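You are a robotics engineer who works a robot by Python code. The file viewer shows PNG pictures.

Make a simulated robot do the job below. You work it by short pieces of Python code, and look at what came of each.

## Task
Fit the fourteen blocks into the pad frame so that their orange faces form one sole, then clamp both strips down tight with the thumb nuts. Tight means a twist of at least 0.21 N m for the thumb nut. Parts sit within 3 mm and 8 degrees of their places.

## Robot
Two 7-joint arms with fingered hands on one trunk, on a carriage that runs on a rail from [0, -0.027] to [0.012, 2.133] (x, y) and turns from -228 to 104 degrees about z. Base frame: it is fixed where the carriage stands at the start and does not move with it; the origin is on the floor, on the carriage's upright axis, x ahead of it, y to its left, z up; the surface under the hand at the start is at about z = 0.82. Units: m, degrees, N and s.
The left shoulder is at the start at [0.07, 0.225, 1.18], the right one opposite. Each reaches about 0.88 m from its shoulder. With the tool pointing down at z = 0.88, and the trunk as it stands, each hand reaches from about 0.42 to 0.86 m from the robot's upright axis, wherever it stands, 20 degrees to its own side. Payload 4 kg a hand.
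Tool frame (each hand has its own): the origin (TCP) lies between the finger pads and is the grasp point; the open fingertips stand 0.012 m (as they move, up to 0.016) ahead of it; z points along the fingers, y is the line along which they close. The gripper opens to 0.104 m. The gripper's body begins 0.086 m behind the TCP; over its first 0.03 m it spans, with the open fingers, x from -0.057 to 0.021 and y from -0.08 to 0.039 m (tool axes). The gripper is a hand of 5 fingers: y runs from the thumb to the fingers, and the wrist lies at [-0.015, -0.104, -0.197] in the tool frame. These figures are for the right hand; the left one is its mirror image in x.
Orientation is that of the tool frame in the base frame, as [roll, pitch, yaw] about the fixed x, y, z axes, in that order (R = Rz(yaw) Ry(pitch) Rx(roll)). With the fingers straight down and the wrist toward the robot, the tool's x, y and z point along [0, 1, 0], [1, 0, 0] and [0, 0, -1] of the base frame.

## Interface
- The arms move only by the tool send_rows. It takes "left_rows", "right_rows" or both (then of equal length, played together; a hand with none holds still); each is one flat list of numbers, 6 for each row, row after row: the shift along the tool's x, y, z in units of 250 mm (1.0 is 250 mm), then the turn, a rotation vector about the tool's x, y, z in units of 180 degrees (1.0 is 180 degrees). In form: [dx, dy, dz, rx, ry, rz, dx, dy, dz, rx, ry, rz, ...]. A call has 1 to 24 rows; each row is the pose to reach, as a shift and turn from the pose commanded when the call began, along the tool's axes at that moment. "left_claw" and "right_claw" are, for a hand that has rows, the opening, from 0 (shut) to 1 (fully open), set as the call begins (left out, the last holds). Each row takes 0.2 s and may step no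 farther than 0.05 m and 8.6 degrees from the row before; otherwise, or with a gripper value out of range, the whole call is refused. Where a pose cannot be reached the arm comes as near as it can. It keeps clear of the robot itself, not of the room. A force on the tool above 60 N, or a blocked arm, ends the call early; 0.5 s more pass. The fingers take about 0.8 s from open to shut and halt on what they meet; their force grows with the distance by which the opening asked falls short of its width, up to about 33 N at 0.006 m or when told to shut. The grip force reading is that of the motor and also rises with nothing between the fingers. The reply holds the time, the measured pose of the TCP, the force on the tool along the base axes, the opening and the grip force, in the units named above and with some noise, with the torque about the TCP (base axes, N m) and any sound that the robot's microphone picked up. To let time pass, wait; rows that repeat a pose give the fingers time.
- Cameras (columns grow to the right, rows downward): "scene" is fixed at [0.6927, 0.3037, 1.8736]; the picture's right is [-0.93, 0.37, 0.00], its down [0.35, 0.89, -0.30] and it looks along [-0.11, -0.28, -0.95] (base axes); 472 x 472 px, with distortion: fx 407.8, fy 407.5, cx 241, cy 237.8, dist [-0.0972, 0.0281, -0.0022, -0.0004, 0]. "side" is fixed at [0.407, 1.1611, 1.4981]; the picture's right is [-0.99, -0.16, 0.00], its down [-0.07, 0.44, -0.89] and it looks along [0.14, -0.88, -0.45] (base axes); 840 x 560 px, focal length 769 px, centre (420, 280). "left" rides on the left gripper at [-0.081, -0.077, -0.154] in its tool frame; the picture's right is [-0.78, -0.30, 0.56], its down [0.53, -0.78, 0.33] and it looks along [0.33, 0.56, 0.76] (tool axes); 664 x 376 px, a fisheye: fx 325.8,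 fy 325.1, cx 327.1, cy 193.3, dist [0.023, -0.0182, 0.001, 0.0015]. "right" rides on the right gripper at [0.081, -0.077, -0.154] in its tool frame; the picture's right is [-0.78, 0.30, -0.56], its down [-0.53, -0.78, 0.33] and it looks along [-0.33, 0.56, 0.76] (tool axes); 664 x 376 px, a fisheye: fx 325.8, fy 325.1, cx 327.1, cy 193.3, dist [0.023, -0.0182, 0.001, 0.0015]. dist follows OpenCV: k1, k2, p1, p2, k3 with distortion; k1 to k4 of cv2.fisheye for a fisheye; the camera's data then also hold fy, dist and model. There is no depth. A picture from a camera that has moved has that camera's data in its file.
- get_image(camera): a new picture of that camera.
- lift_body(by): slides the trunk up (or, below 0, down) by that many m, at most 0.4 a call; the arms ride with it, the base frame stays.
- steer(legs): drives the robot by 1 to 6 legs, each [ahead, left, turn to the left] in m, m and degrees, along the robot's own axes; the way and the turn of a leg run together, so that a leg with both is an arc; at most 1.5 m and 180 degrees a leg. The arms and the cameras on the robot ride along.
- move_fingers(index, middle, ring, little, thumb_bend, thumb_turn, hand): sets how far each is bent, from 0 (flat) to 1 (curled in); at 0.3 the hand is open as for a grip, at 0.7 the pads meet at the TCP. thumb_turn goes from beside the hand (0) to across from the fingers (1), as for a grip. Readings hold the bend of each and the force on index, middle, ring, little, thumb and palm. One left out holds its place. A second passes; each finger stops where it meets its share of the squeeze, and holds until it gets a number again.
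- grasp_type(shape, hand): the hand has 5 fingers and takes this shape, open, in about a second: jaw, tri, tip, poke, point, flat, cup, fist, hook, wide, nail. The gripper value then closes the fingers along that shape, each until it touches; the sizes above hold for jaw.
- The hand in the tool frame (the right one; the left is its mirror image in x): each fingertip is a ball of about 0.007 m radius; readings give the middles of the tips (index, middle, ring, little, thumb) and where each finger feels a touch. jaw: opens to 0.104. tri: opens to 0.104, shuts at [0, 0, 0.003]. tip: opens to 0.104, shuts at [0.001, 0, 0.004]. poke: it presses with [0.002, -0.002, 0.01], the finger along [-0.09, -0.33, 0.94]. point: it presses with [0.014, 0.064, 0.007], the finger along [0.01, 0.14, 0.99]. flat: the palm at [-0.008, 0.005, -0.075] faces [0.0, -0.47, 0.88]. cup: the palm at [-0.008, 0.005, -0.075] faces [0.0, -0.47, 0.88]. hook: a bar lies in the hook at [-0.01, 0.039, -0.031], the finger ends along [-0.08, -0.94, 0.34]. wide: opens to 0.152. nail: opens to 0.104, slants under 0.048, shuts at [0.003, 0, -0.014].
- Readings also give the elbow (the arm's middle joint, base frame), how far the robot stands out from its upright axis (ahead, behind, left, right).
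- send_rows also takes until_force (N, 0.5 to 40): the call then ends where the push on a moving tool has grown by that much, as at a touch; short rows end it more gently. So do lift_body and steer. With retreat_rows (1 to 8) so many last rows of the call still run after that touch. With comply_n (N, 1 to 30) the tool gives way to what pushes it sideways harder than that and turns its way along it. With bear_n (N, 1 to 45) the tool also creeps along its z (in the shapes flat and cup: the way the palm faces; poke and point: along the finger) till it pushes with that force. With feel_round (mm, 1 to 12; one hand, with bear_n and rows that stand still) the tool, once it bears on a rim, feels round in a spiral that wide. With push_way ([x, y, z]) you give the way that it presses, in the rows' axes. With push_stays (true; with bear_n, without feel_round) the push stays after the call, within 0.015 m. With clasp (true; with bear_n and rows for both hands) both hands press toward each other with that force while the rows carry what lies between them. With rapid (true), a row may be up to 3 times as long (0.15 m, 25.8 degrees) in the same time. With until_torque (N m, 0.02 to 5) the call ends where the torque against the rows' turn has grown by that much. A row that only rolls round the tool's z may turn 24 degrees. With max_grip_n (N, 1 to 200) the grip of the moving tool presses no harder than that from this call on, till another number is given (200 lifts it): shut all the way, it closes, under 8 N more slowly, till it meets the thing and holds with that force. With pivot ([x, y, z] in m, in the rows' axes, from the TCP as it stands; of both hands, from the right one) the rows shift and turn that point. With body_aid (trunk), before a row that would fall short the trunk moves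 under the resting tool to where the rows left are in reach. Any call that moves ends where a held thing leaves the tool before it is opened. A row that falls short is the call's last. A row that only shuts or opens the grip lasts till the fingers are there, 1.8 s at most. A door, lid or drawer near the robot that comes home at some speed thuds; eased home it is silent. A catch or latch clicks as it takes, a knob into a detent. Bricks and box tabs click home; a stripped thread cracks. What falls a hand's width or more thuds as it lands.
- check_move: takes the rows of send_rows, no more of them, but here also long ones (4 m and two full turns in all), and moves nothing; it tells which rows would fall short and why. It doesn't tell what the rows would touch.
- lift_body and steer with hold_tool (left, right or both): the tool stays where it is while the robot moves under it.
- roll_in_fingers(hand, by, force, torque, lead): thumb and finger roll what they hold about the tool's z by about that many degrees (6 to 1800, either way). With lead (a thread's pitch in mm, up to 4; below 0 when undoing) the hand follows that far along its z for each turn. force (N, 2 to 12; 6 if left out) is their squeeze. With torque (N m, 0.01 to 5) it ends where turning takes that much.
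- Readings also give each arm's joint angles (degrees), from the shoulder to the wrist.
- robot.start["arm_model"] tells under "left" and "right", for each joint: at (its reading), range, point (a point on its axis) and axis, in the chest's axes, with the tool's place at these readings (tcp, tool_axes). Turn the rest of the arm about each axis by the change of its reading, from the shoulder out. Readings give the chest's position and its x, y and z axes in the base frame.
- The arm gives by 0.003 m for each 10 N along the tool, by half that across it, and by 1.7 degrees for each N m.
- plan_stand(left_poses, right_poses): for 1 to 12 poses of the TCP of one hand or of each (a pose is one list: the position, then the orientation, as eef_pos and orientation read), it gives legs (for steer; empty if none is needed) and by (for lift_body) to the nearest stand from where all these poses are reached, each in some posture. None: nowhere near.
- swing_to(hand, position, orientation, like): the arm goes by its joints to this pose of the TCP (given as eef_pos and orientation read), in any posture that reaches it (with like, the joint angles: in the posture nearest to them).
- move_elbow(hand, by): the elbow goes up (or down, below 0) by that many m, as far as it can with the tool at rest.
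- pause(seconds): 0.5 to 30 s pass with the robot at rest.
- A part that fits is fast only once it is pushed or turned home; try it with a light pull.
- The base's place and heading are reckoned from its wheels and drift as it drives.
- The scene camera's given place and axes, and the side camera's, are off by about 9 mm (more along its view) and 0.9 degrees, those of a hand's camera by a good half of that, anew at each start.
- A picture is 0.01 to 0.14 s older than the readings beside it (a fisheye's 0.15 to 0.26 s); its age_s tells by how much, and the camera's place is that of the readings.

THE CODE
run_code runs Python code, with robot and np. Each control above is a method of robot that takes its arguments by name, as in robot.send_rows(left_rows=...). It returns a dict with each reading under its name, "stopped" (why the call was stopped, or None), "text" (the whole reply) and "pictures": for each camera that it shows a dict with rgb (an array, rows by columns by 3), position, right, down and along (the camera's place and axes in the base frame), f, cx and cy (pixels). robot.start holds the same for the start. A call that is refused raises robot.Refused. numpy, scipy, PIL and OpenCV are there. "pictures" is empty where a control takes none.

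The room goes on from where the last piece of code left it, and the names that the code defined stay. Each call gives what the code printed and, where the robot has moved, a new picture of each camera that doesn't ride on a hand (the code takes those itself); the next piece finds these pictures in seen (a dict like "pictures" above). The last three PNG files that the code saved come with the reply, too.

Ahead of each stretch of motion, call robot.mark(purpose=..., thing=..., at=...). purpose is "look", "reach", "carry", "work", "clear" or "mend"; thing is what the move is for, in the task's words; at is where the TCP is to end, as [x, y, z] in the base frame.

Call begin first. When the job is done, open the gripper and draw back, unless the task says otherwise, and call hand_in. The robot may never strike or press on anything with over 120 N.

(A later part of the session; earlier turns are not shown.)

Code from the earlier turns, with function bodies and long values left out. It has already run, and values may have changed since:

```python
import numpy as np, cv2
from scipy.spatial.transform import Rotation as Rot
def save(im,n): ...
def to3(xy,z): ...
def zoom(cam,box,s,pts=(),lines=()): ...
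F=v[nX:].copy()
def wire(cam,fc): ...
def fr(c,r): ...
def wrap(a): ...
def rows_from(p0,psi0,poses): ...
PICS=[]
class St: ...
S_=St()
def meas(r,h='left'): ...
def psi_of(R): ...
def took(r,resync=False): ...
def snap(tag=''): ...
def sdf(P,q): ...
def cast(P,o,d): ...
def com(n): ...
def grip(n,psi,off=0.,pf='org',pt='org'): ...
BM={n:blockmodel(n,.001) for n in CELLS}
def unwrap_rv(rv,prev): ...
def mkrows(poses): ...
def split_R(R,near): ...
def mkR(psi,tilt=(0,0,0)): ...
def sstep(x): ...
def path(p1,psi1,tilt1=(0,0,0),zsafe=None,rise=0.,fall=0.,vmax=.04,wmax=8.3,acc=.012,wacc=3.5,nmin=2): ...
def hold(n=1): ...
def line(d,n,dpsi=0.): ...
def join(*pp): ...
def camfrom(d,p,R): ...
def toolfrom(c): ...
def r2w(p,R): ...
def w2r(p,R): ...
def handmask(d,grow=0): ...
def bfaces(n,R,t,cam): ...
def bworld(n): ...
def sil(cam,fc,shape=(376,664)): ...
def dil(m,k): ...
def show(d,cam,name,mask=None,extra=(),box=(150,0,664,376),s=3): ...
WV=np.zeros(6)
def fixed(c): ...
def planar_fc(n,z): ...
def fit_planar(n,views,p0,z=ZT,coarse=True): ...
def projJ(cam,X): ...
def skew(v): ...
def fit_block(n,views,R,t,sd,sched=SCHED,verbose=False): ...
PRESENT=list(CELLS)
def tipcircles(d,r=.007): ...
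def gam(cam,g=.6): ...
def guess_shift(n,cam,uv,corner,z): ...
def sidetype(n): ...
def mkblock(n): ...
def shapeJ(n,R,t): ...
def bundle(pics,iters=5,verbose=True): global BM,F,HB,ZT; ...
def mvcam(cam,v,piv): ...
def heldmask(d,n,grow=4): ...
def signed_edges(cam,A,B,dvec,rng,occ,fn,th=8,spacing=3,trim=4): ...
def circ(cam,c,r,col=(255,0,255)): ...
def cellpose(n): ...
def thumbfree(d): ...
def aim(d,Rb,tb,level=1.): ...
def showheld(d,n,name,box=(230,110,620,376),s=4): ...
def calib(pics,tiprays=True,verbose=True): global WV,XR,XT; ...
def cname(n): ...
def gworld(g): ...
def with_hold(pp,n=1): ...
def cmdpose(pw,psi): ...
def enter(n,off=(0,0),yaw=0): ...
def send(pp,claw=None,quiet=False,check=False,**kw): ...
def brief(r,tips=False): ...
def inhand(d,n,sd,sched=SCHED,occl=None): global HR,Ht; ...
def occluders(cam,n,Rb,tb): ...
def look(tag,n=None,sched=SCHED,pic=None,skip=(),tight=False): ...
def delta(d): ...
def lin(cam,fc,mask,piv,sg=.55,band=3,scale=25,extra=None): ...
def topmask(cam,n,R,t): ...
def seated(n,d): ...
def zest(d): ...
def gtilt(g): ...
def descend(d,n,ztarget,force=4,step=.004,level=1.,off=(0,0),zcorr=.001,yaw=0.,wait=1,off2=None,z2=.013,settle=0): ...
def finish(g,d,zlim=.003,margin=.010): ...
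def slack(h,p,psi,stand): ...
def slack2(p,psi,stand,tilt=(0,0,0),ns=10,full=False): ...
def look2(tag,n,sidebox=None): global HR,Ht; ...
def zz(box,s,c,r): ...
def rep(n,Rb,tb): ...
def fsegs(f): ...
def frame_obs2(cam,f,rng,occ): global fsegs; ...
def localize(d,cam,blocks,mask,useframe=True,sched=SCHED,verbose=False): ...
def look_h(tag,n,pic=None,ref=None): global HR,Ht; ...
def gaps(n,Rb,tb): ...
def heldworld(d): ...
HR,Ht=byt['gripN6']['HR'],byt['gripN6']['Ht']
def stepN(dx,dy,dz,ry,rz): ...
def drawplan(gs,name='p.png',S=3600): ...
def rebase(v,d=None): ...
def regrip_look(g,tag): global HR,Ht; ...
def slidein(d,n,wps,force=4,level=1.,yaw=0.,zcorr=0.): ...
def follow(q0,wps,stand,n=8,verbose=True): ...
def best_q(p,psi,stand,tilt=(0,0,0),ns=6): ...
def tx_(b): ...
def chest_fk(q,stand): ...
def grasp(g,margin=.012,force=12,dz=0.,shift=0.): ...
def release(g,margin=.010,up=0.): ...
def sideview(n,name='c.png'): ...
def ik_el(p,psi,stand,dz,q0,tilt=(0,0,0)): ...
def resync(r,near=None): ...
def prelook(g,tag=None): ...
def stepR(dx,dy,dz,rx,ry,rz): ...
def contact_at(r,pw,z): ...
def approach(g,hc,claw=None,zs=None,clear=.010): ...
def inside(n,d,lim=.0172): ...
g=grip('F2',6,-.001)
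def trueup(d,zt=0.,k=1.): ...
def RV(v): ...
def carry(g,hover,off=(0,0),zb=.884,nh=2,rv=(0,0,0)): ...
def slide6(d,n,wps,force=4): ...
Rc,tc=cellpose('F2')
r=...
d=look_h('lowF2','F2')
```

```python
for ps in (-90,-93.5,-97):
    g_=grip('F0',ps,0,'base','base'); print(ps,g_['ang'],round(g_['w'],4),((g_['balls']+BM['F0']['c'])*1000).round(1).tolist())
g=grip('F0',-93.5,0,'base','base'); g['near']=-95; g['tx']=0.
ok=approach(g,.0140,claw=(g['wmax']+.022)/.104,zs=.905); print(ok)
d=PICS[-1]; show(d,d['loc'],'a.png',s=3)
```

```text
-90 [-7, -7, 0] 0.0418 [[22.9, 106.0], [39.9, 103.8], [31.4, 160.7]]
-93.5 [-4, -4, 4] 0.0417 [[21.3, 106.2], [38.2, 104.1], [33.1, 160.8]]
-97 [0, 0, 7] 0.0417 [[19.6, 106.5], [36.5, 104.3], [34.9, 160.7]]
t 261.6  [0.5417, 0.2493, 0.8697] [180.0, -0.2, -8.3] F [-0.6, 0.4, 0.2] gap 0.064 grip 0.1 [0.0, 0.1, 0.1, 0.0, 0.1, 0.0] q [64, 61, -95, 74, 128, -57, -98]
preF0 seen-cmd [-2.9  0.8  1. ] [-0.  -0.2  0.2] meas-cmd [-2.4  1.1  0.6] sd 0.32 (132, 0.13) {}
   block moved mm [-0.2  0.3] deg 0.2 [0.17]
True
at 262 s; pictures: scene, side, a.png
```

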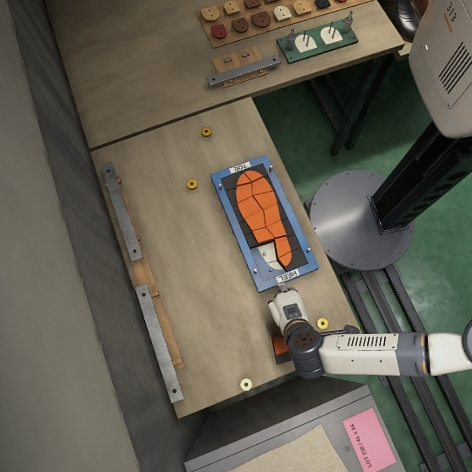

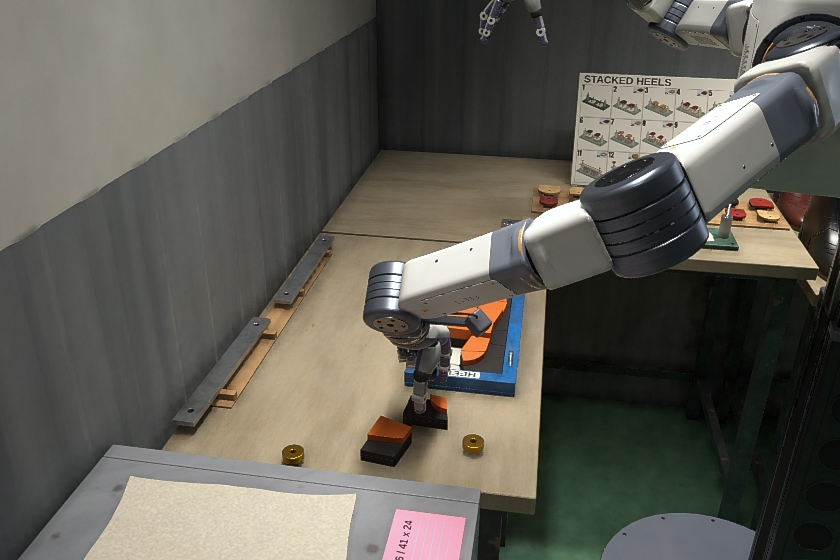

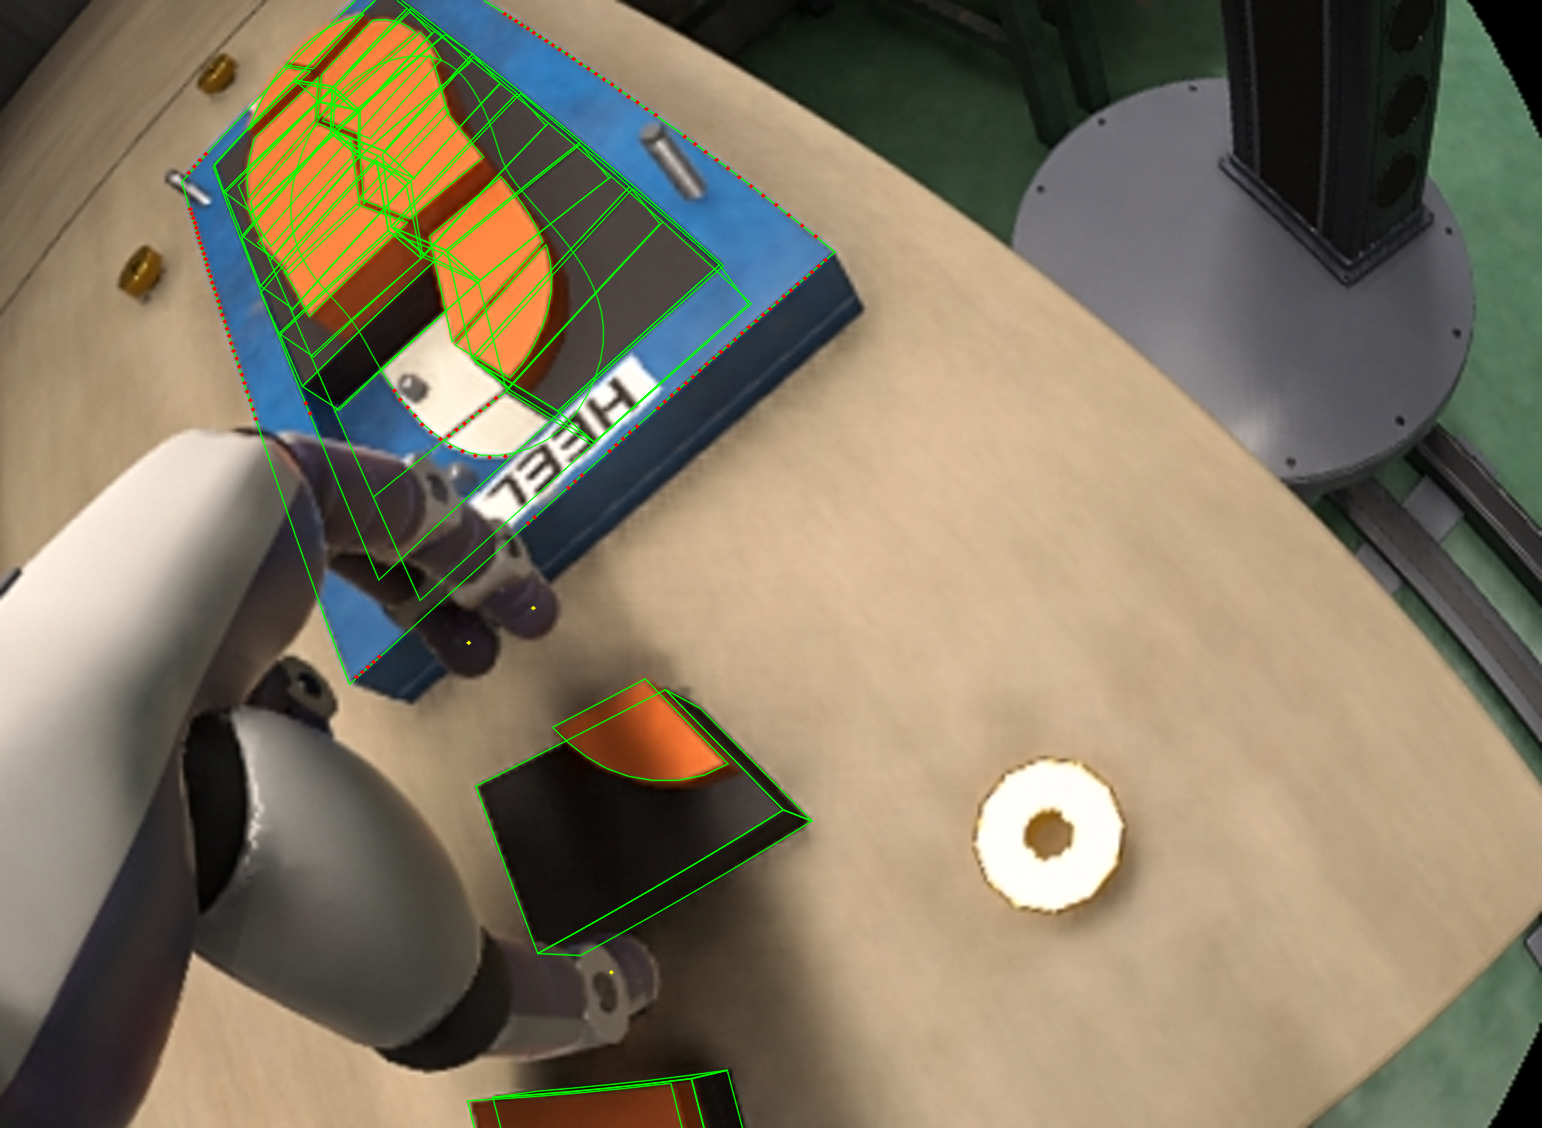

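```python
trueup(PICS[-1],k=.8)
ok=grasp(g,margin=.012,dz=0.); print(ok); showheld(PICS[-1],'F0','b.png')
```

```text
t 263.7  [0.5436, 0.2499, 0.8377] [179.9, -0.1, -8.3] F [0.1, 0.3, 0.0] gap 0.0543 grip 0.1 [0.0, 0.1, 0.0, 0.0, 0.0, 0.1] q [61, 57, -96, 68, 131, -56, -103]
t 265.5  [0.5438, 0.2501, 0.8378] [180.0, -0.1, -8.2] F [-0.5, 0.4, -0.2] gap 0.0374 grip 11.7 [5.8, 5.6, 0.0, 0.1, 11.3, 0.0] q [61, 57, -96, 68, 131, -56, -103]
gripF0 seen-cmd [-0.2  0.2  0.4] [-0.  -0.2  0. ] meas-cmd [-0.5  1.7  1. ] sd 0.26 (105, 0.1) {}
   gripped: shift [0.5 1.2 0.2] [0.5 0.6 0.6] [0.15] in hand [ 1.1 -0.8 17.8]
   balls [[-11.1, -23.9, 13.6], [6.1, -25.5, 14.9], [0.7, 26.1, 14.6]] touch [[-10.4, -20.3, 14.3], [6.5, -22.7, 13.8], None, None, [-0.2, 21.9, 14.5]]
   w 0.0417 ball-touch z [-0.7, 1.1, 0.1]
True
at 265 s; pictures: scene, side, b.png
```

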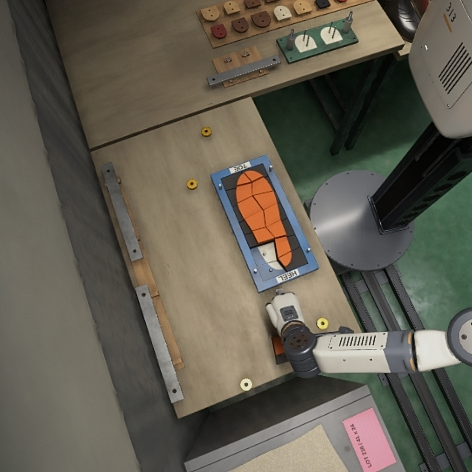

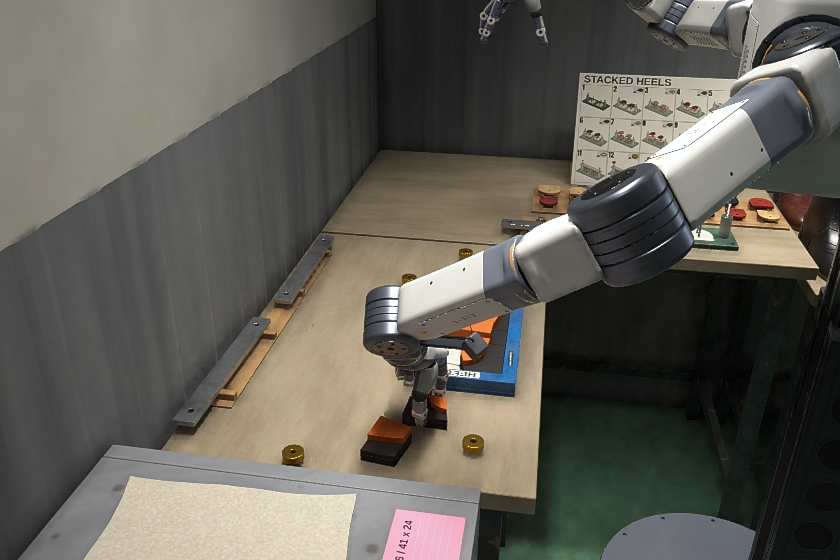

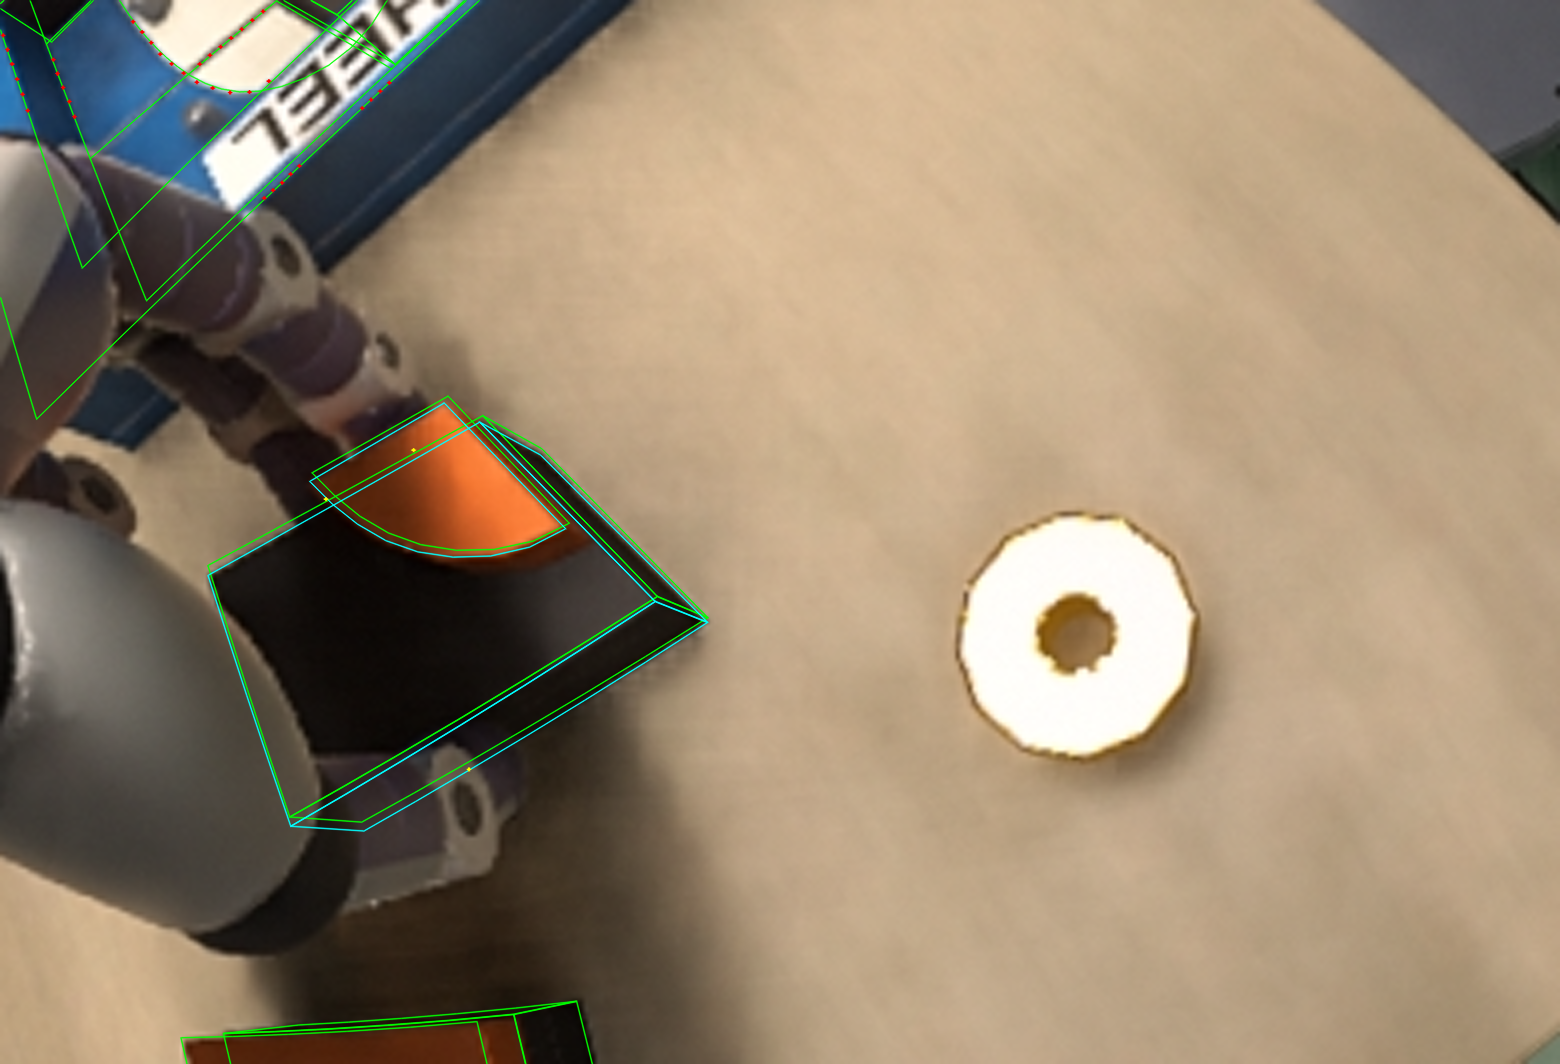

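```python
d=carry(g,.036,off=(.0012,-.0012),rv=(0,3,0)); showheld(d,'F0','a.png')
Rc,tc=cellpose('F0')
for ox in (-.0007,0,.0008):
    for oy in (0,-.001,-.002): print(ox,oy,gaps('F0',Rc,tc+[ox,oy,0]))
```

```text
t 267.8  [0.542, 0.1276, 0.8815] [179.3, 2.3, -4.3] F [0.0, -0.4, -0.7] gap 0.0374 grip 11.7 [5.8, 5.6, 0.0, 0.1, 11.3, 0.0] q [69, 52, -99, 82, 123, -48, -77]
hovF0 seen-cmd [ 2.1 -1.1  0.5] [ 0.1  0.1 -0.1] meas-cmd [ 2.3 -1.6  0.2] sd 0.33 (210, 0.13) {}
   block-cell mm [ 3.29 -1.98 36.54] deg [-0.18  3.73 -0.14] in hand [ 1.2 -1.1 17.7] turned [-0.3 -0.6  0.1] cost [0.19, 0.19]
{'wall': -2.2, 'end': 2.8, 'N0': 4.3}
-0.0007 0 {'wall': 1.8, 'end': 0.9, 'N0': 1.0}
-0.0007 -0.001 {'wall': 1.8, 'end': 1.9, 'N0': 0.7}
-0.0007 -0.002 {'wall': 1.8, 'end': 2.9, 'N0': 0.4}
0 0 {'wall': 1.1, 'end': 0.9, 'N0': 1.7}
0 -0.001 {'wall': 1.1, 'end': 1.9, 'N0': 1.4}
0 -0.002 {'wall': 1.1, 'end': 2.9, 'N0': 1.1}
0.0008 0 {'wall': 0.3, 'end': 0.9, 'N0': 2.4}
0.0008 -0.001 {'wall': 0.3, 'end': 1.9, 'N0': 2.2}
0.0008 -0.002 {'wall': 0.3, 'end': 2.9, 'N0': 1.9}
at 268 s; pictures: scene, side, a.png
```

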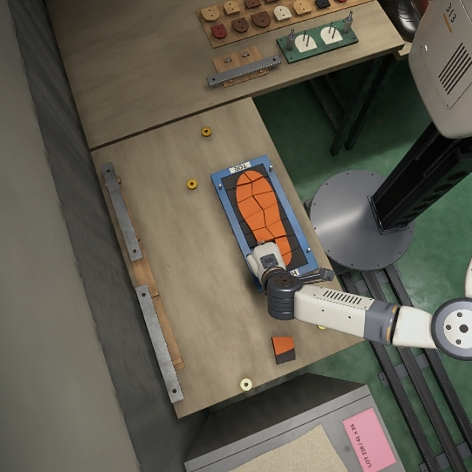

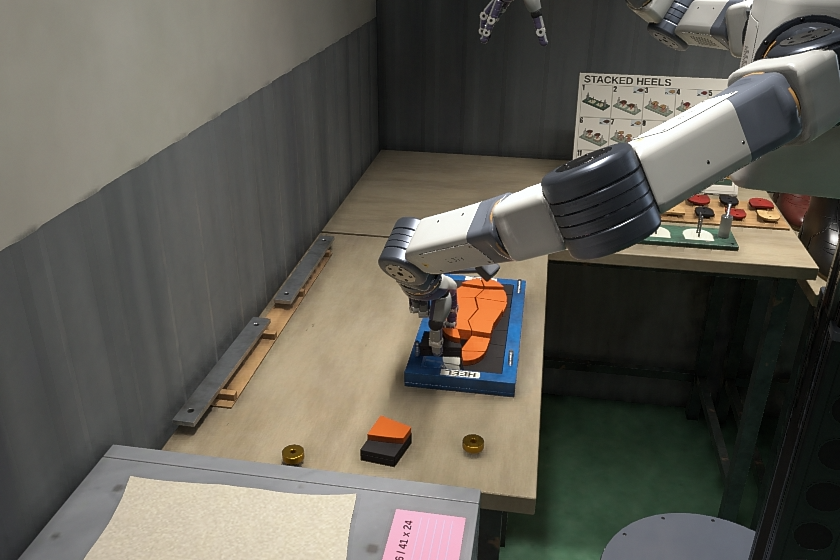

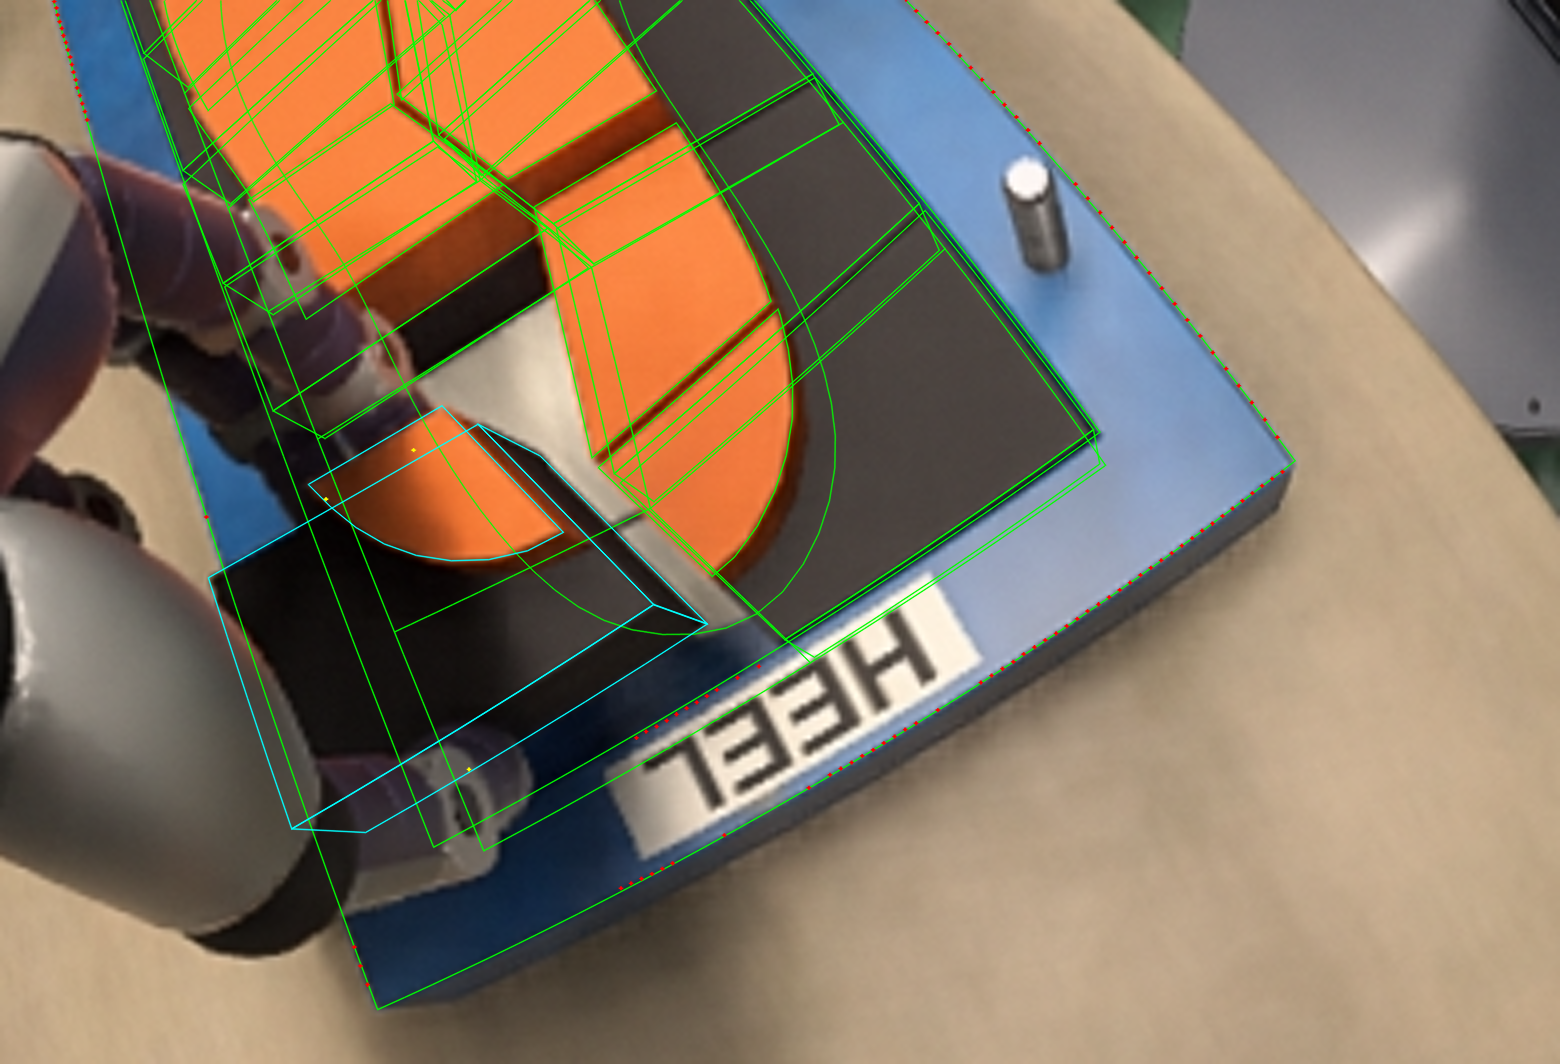

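```python
r=slide6(d,'F0',[(1.6,-1.3,33.5,0,3,0),(1.1,-1.1,29.5,0,3,0),(.5,-1.,26,0,3,0),(-.4,-1.,23,0,3,0),(-.5,-1.,22.3,0,3,0),(-.5,-1.,22.3,0,3,0)]); print(r['left_moment'])
d=look_h('midF0','F0'); print(gaps('F0',*heldworld(d))); rep('F0',*heldworld(d)); showheld(d,'F0','a.png')
```

```text
t 269.2  [0.5363, 0.1309, 0.8673] [179.2, 1.9, -4.1] F [0.8, 0.2, -0.5] gap 0.0374 grip 12.0 [5.8, 5.5, 0.1, 0.1, 11.4, 0.0] q [67, 52, -99, 81, 122, -46, -78]
[0.01, 0.0, -0.01]
midF0 seen-cmd [1.  0.6 0.3] [-0.3  0.4 -0.2] meas-cmd [0.6 0.8 0.2] sd 0.42 (195, 0.1) {}
   block-cell mm [-2.    0.58 22.24] deg [-0.63  3.96 -0.21] in hand [ 0.8 -1.1 17.6] turned [-0.3 -0.6  0.1] cost [0.15, 0.21]
{'wall': 3.1, 'end': 0.2, 'N0': -0.1}
[-2.   0.6 22.2] [-0.6  4.  -0.2] foot [[-5.3, 154.5, 24.5], [5.7, 115.7, 24.2], [60.7, 108.3, 20.4], [60.9, 154.2, 19.9]] top [[-4.1, 154.7, 43.1], [7.0, 115.9, 42.8], [62.0, 108.5, 39.1], [62.2, 154.4, 38.6]]
at 269 s; pictures: scene, side, a.png
```

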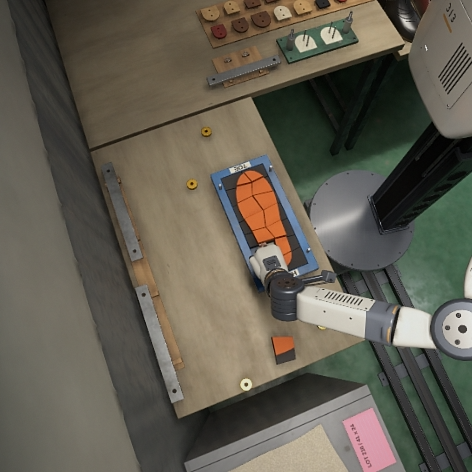

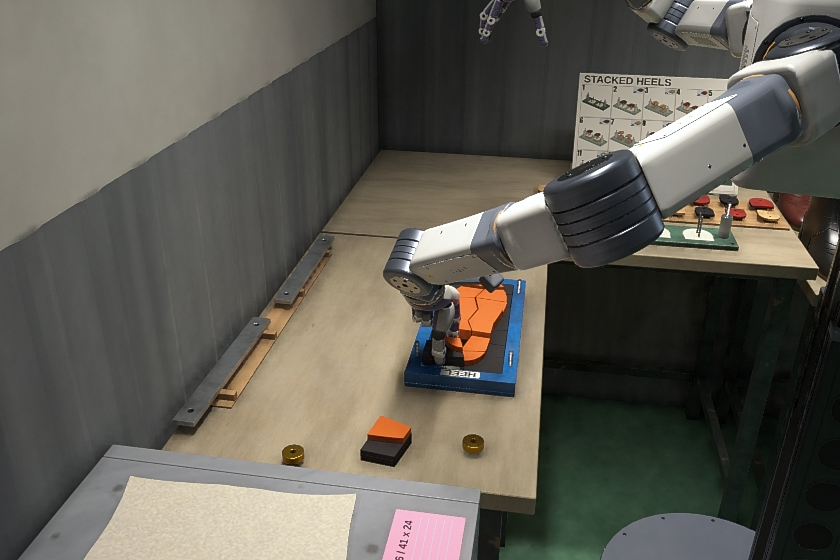

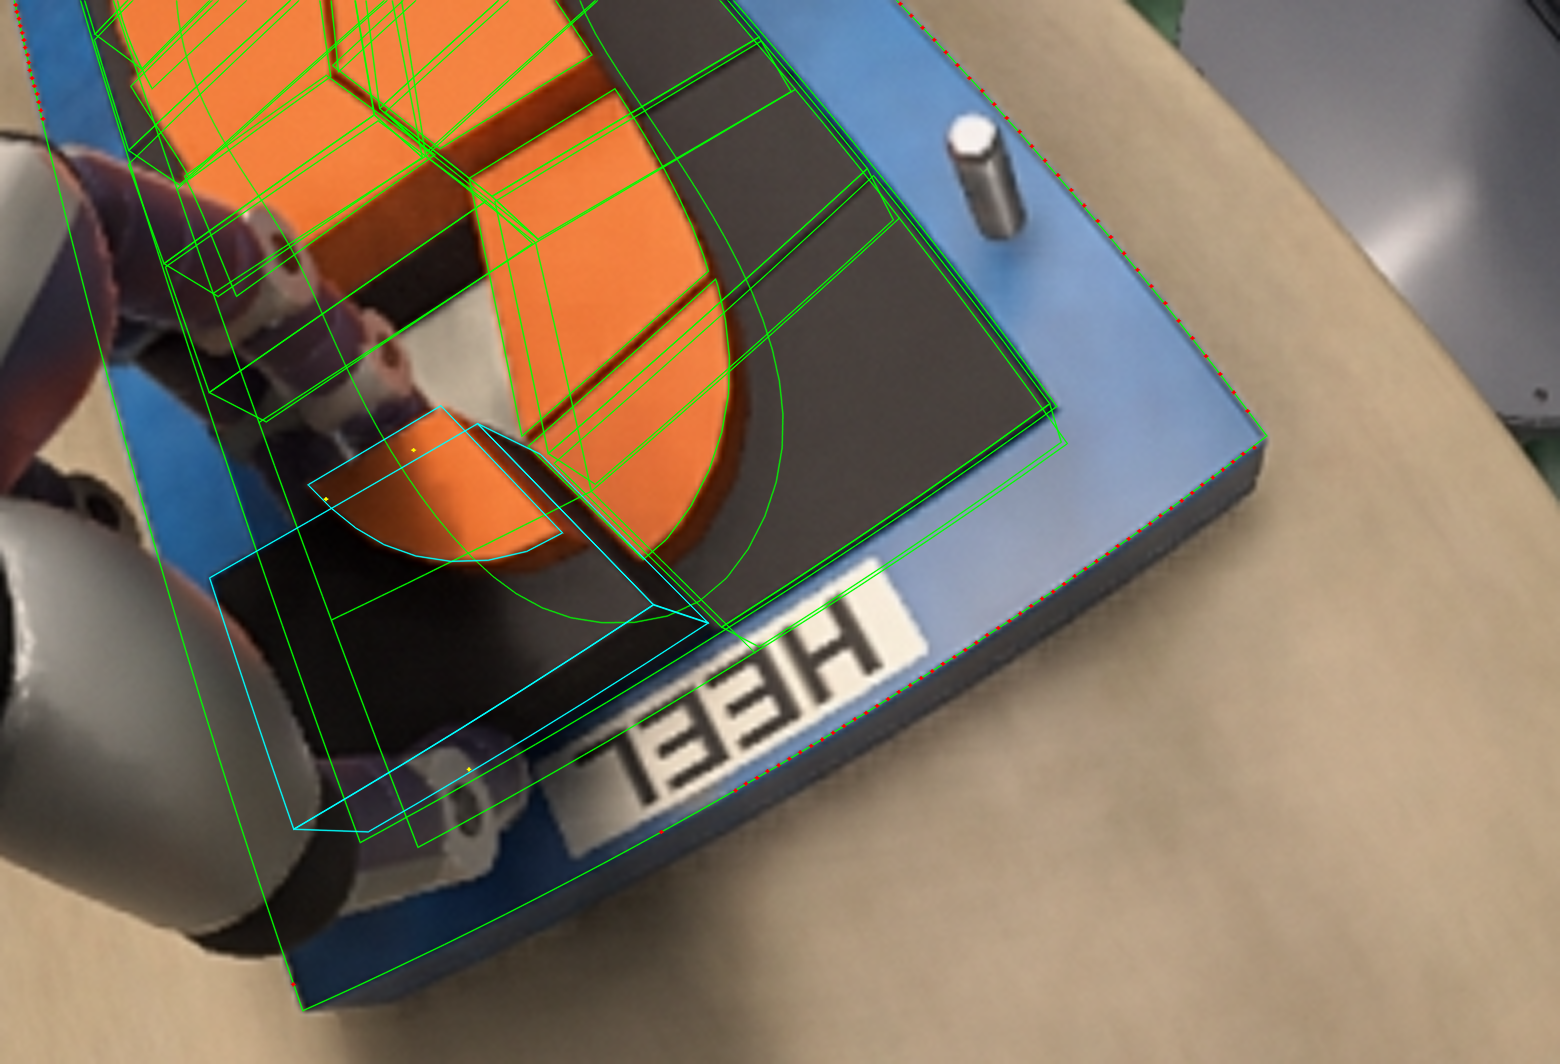

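```python
r=slide6(d,'F0',[(-1.1,-1.0,22,0,3.7,0),(-.8,-1.2,20.6,0,3.5,0),(-.7,-1.2,18.4,0,3.5,0),(.5,-1.1,17.5,0,3.5,0),(.9,-1.,16.2,0,3.2,0),(.7,-.4,14.3,0,2.2,0),(.3,.4,12.6,0,1.4,0),(.3,.4,12.6,0,1.4,0)]); print(r['left_moment'])
d=look_h('lowF0','F0'); print(gaps('F0',*heldworld(d))); rep('F0',*heldworld(d)); showheld(d,'F0','a.png')
if inside('F0',d,.0165):
    d2,e=release(g,.006,.001); show(d2,d2['loc'],'b.png',box=(230,110,620,376),s=4); sideview('F0')
```

```text
t 271.2  [0.5371, 0.1299, 0.8588] [-179.6, -0.8, -3.7] F [-0.2, 0.4, 0.3] gap 0.0377 grip 12.1 [5.7, 5.6, 0.1, 0.0, 11.8, 0.0] q [66, 53, -99, 83, 119, -42, -77]
[0.04, -0.02, 0.02]
lowF0 seen-cmd [ 1.1 -1.   0.7] [0.  0.2 0. ] meas-cmd [-0.1  0.2  1.4] sd 0.43 (186, 0.08) {}
   block-cell mm [ 0.44 -0.96 13.1 ] deg [0.28 1.34 0.23] in hand [ 0.8 -1.2 17.5] turned [-0.1 -0.1  0. ] cost [0.15, 0.15]
{'wall': 0.5, 'end': 1.7, 'N0': 1.9}
[ 0.4 -1.  13.1] [0.3 1.3 0.2] foot [[-3.1, 152.7, 14.0], [8.2, 113.9, 13.6], [63.4, 107.0, 12.3], [63.2, 152.9, 12.5]] top [[-2.7, 152.6, 32.7], [8.6, 113.9, 32.3], [63.8, 106.9, 31.0], [63.7, 152.8, 31.2]]
t 272.6  [0.5363, 0.1304, 0.8586] [-179.6, -0.8, -3.7] F [0.4, 0.2, -0.1] gap 0.0485 grip 0.0 [0.1, 0.1, 0.1, 0.1, 0.0, 0.0] q [66, 53, -99, 83, 119, -42, -77]
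relF0 seen-cmd [ 0.4 -0.6  0.5] [-0.   0.2  0. ] meas-cmd [-0.9  0.7  0.2] sd 0.24 (195, 0.09) {}
   seated? F0 flat: [ 0.3 -0.3 -0. ] -0.2 0.41  on the pin: [ 0.8 -0.8  9. ] 0.45
at 273 s; pictures: scene, side, a.png, b.png, c.png
```

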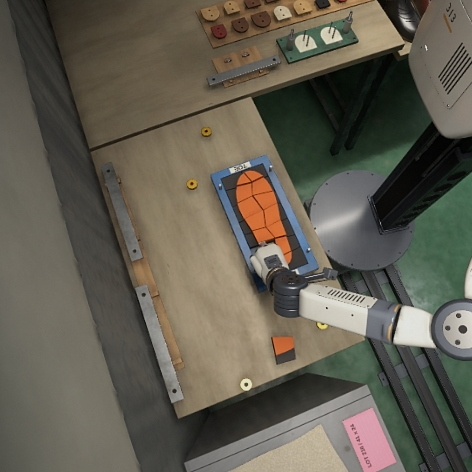

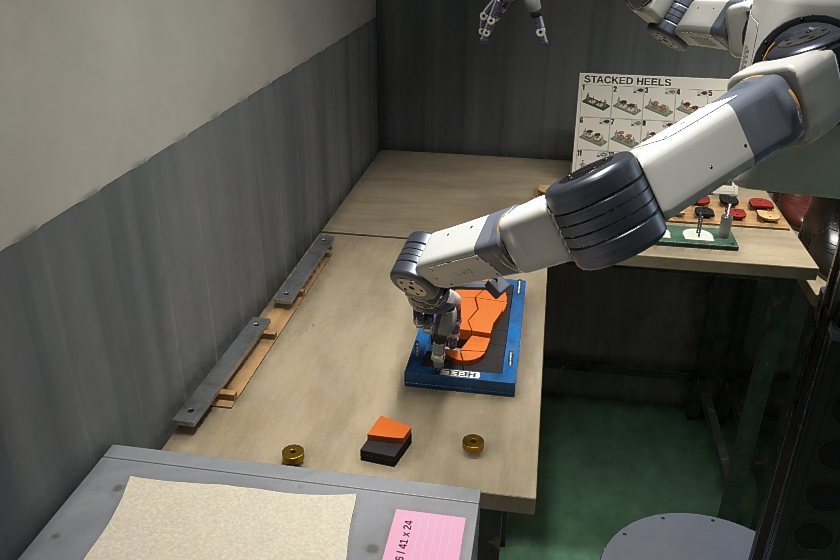

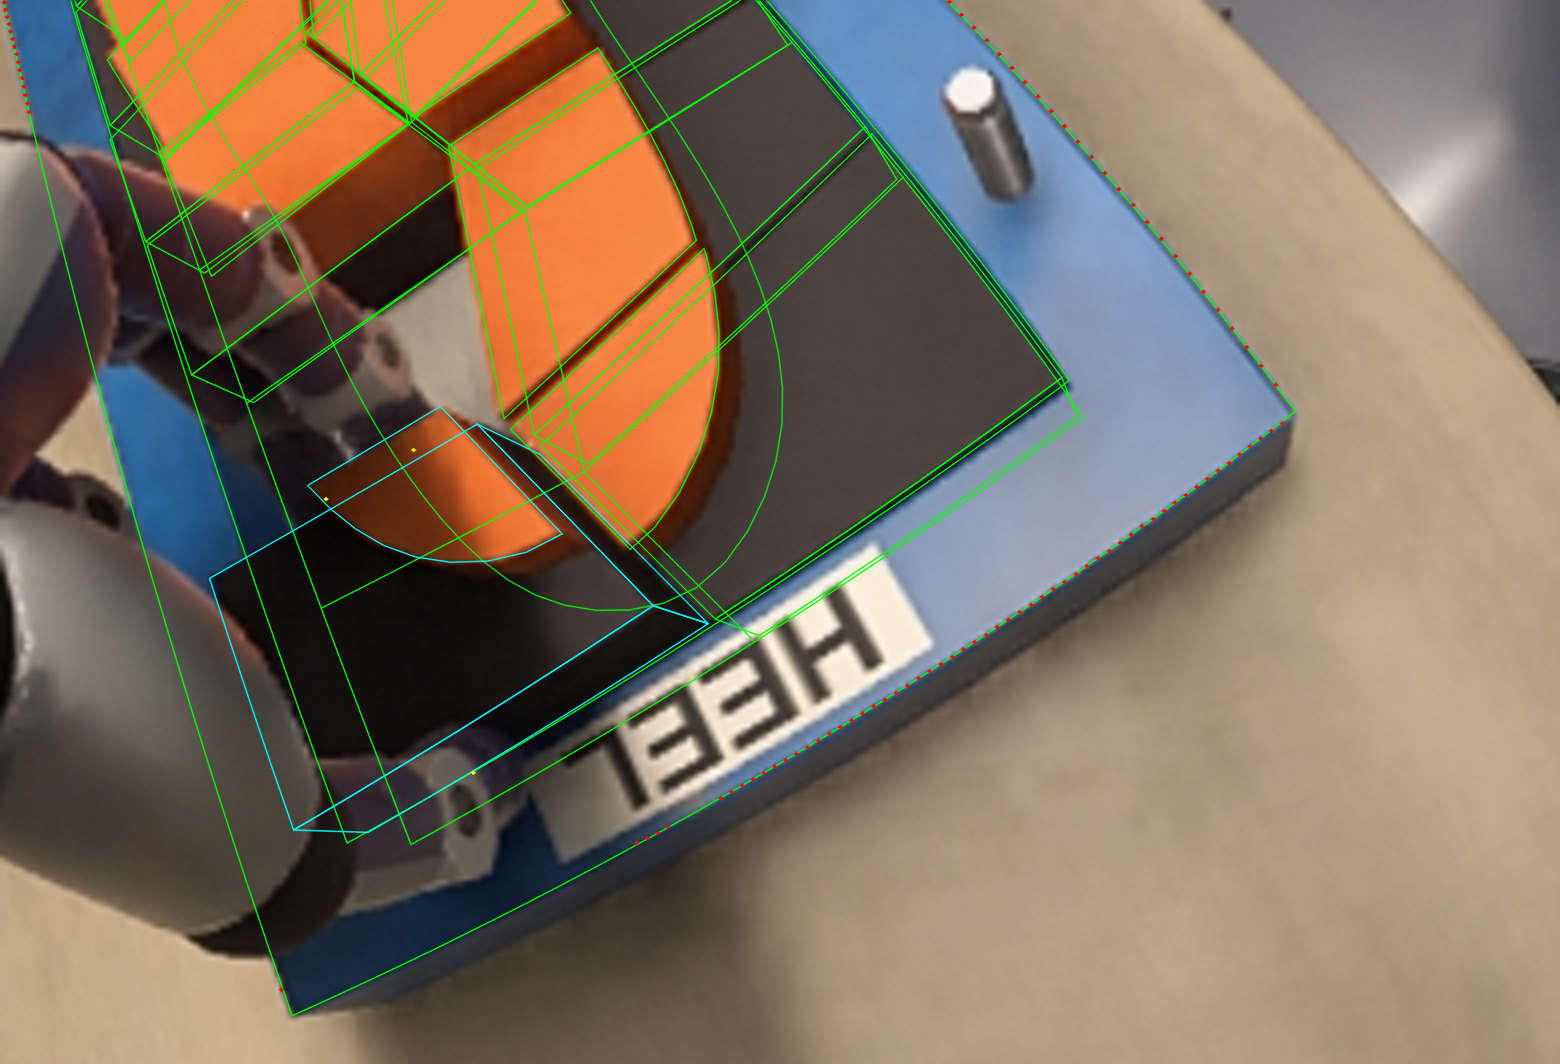

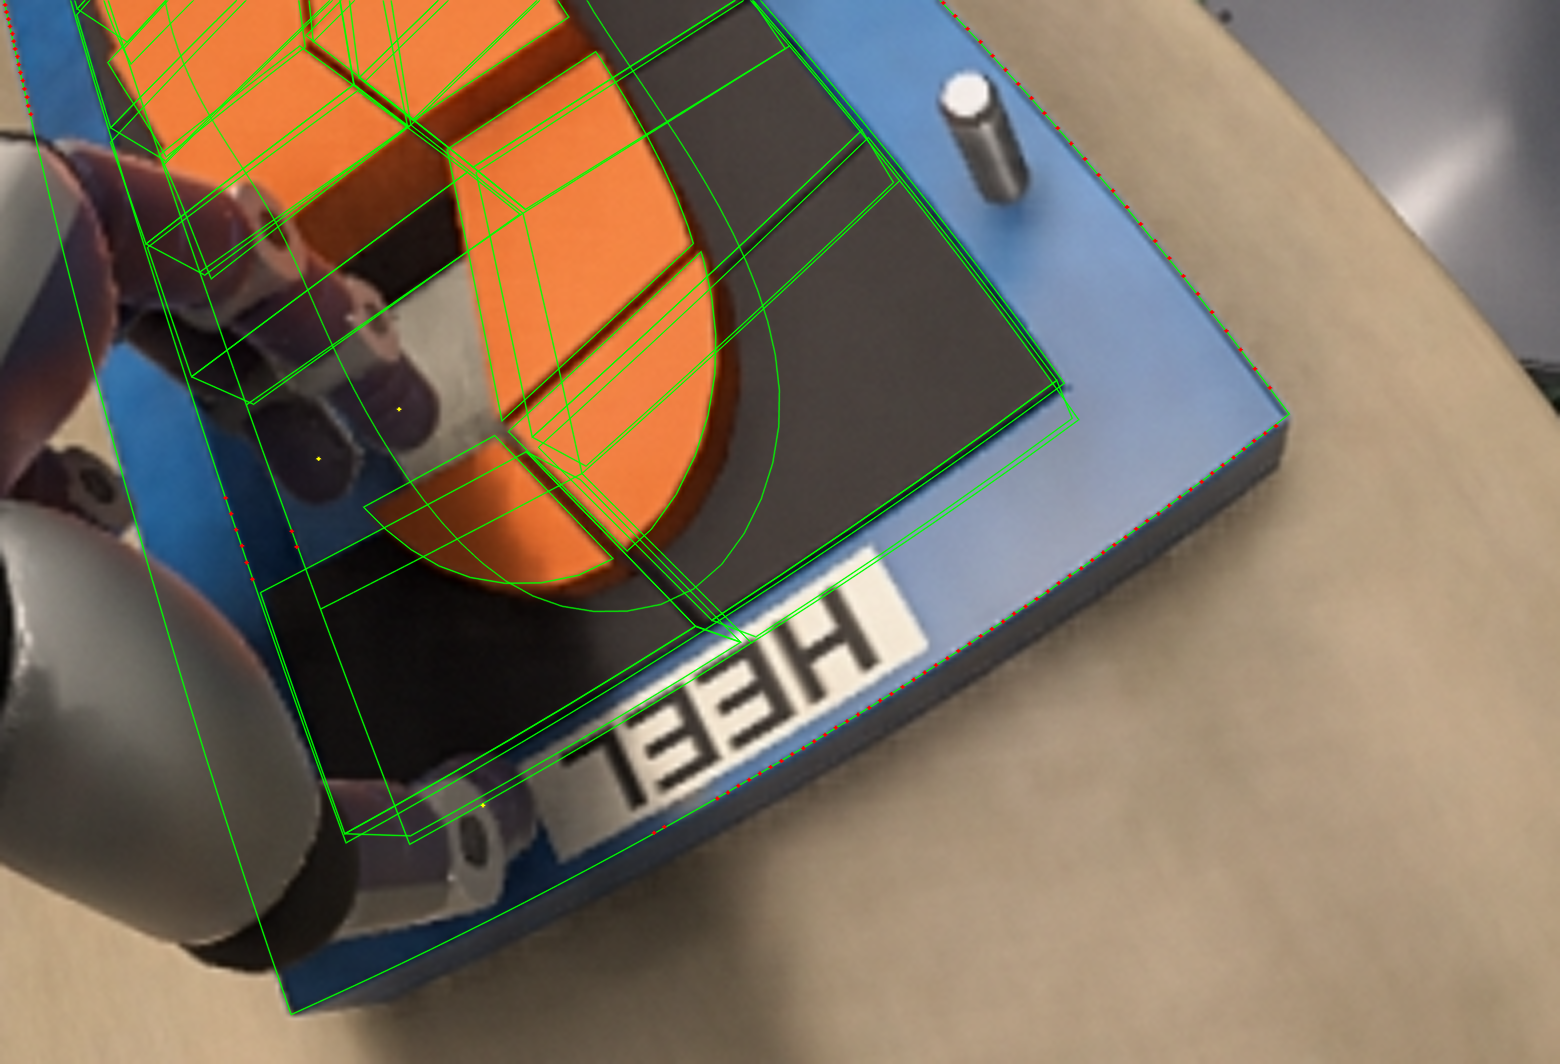

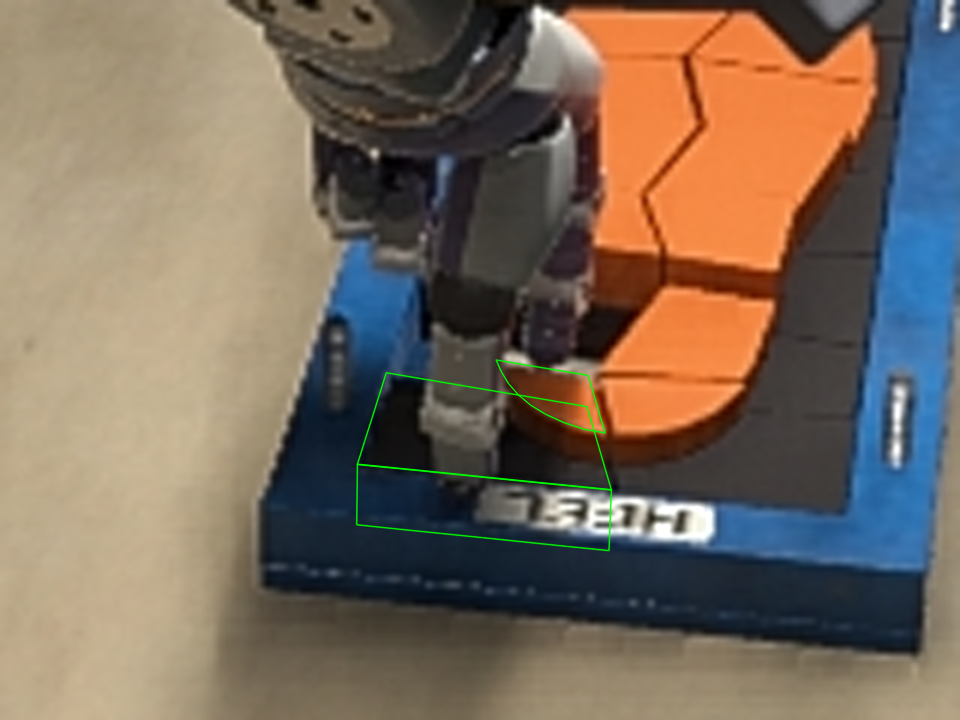

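```python
Rc,tc=cellpose('F1')
for oy in (0,.0005,.001): print(oy,gaps('F1',Rc,tc+[0,oy,0]))
for k in ('F2','F0','N1'):
    R,t=bworld(k); print(k,(((to3(BM[k]['base'],0)@R.T+t)[:,:2]-F[:2])*1000).round(1).tolist())
c=gam(d2['loc'],.45); 
def wf(n,R,t,cam): return wire(cam,bfaces(n,R,t,cam))
save(zoom(c,(275,170,400,285),12),'a.png')
save(zoom(c,(275,170,400,285),12,lines=wf('F2',*bworld('F2'),c)+wf('F0',*bworld('F0'),c)),'b.png')
P={p['tag']:p for p in PICS}; c=gam(P['preF0']['loc'],.45)
save(zoom(c,(230,85,360,175),12,lines=wf('F2',*bworld('F2'),c)),'c.png')
```

```text
0 {'wall': 1.0, 'N1': 1.9, 'F2': 0.2, 'F0': 1.5}
0.0005 {'wall': 1.0, 'N1': 1.7, 'F2': 0.7, 'F0': 1.0}
0.001 {'wall': 1.0, 'N1': 1.6, 'F2': 1.1, 'F0': 0.5}
F2 [[-5.6, 62.5], [5.5, 28.3], [62.9, 22.4], [62.3, 58.7]]
F0 [[-3.1, 153.6], [7.9, 114.8], [63.1, 107.4], [63.3, 153.3]]
N1 [[-62.7, 104.5], [-62.8, 70.8], [-7.0, 63.8], [6.0, 113.3]]
at 273 s; pictures: a.png, b.png, c.png
```

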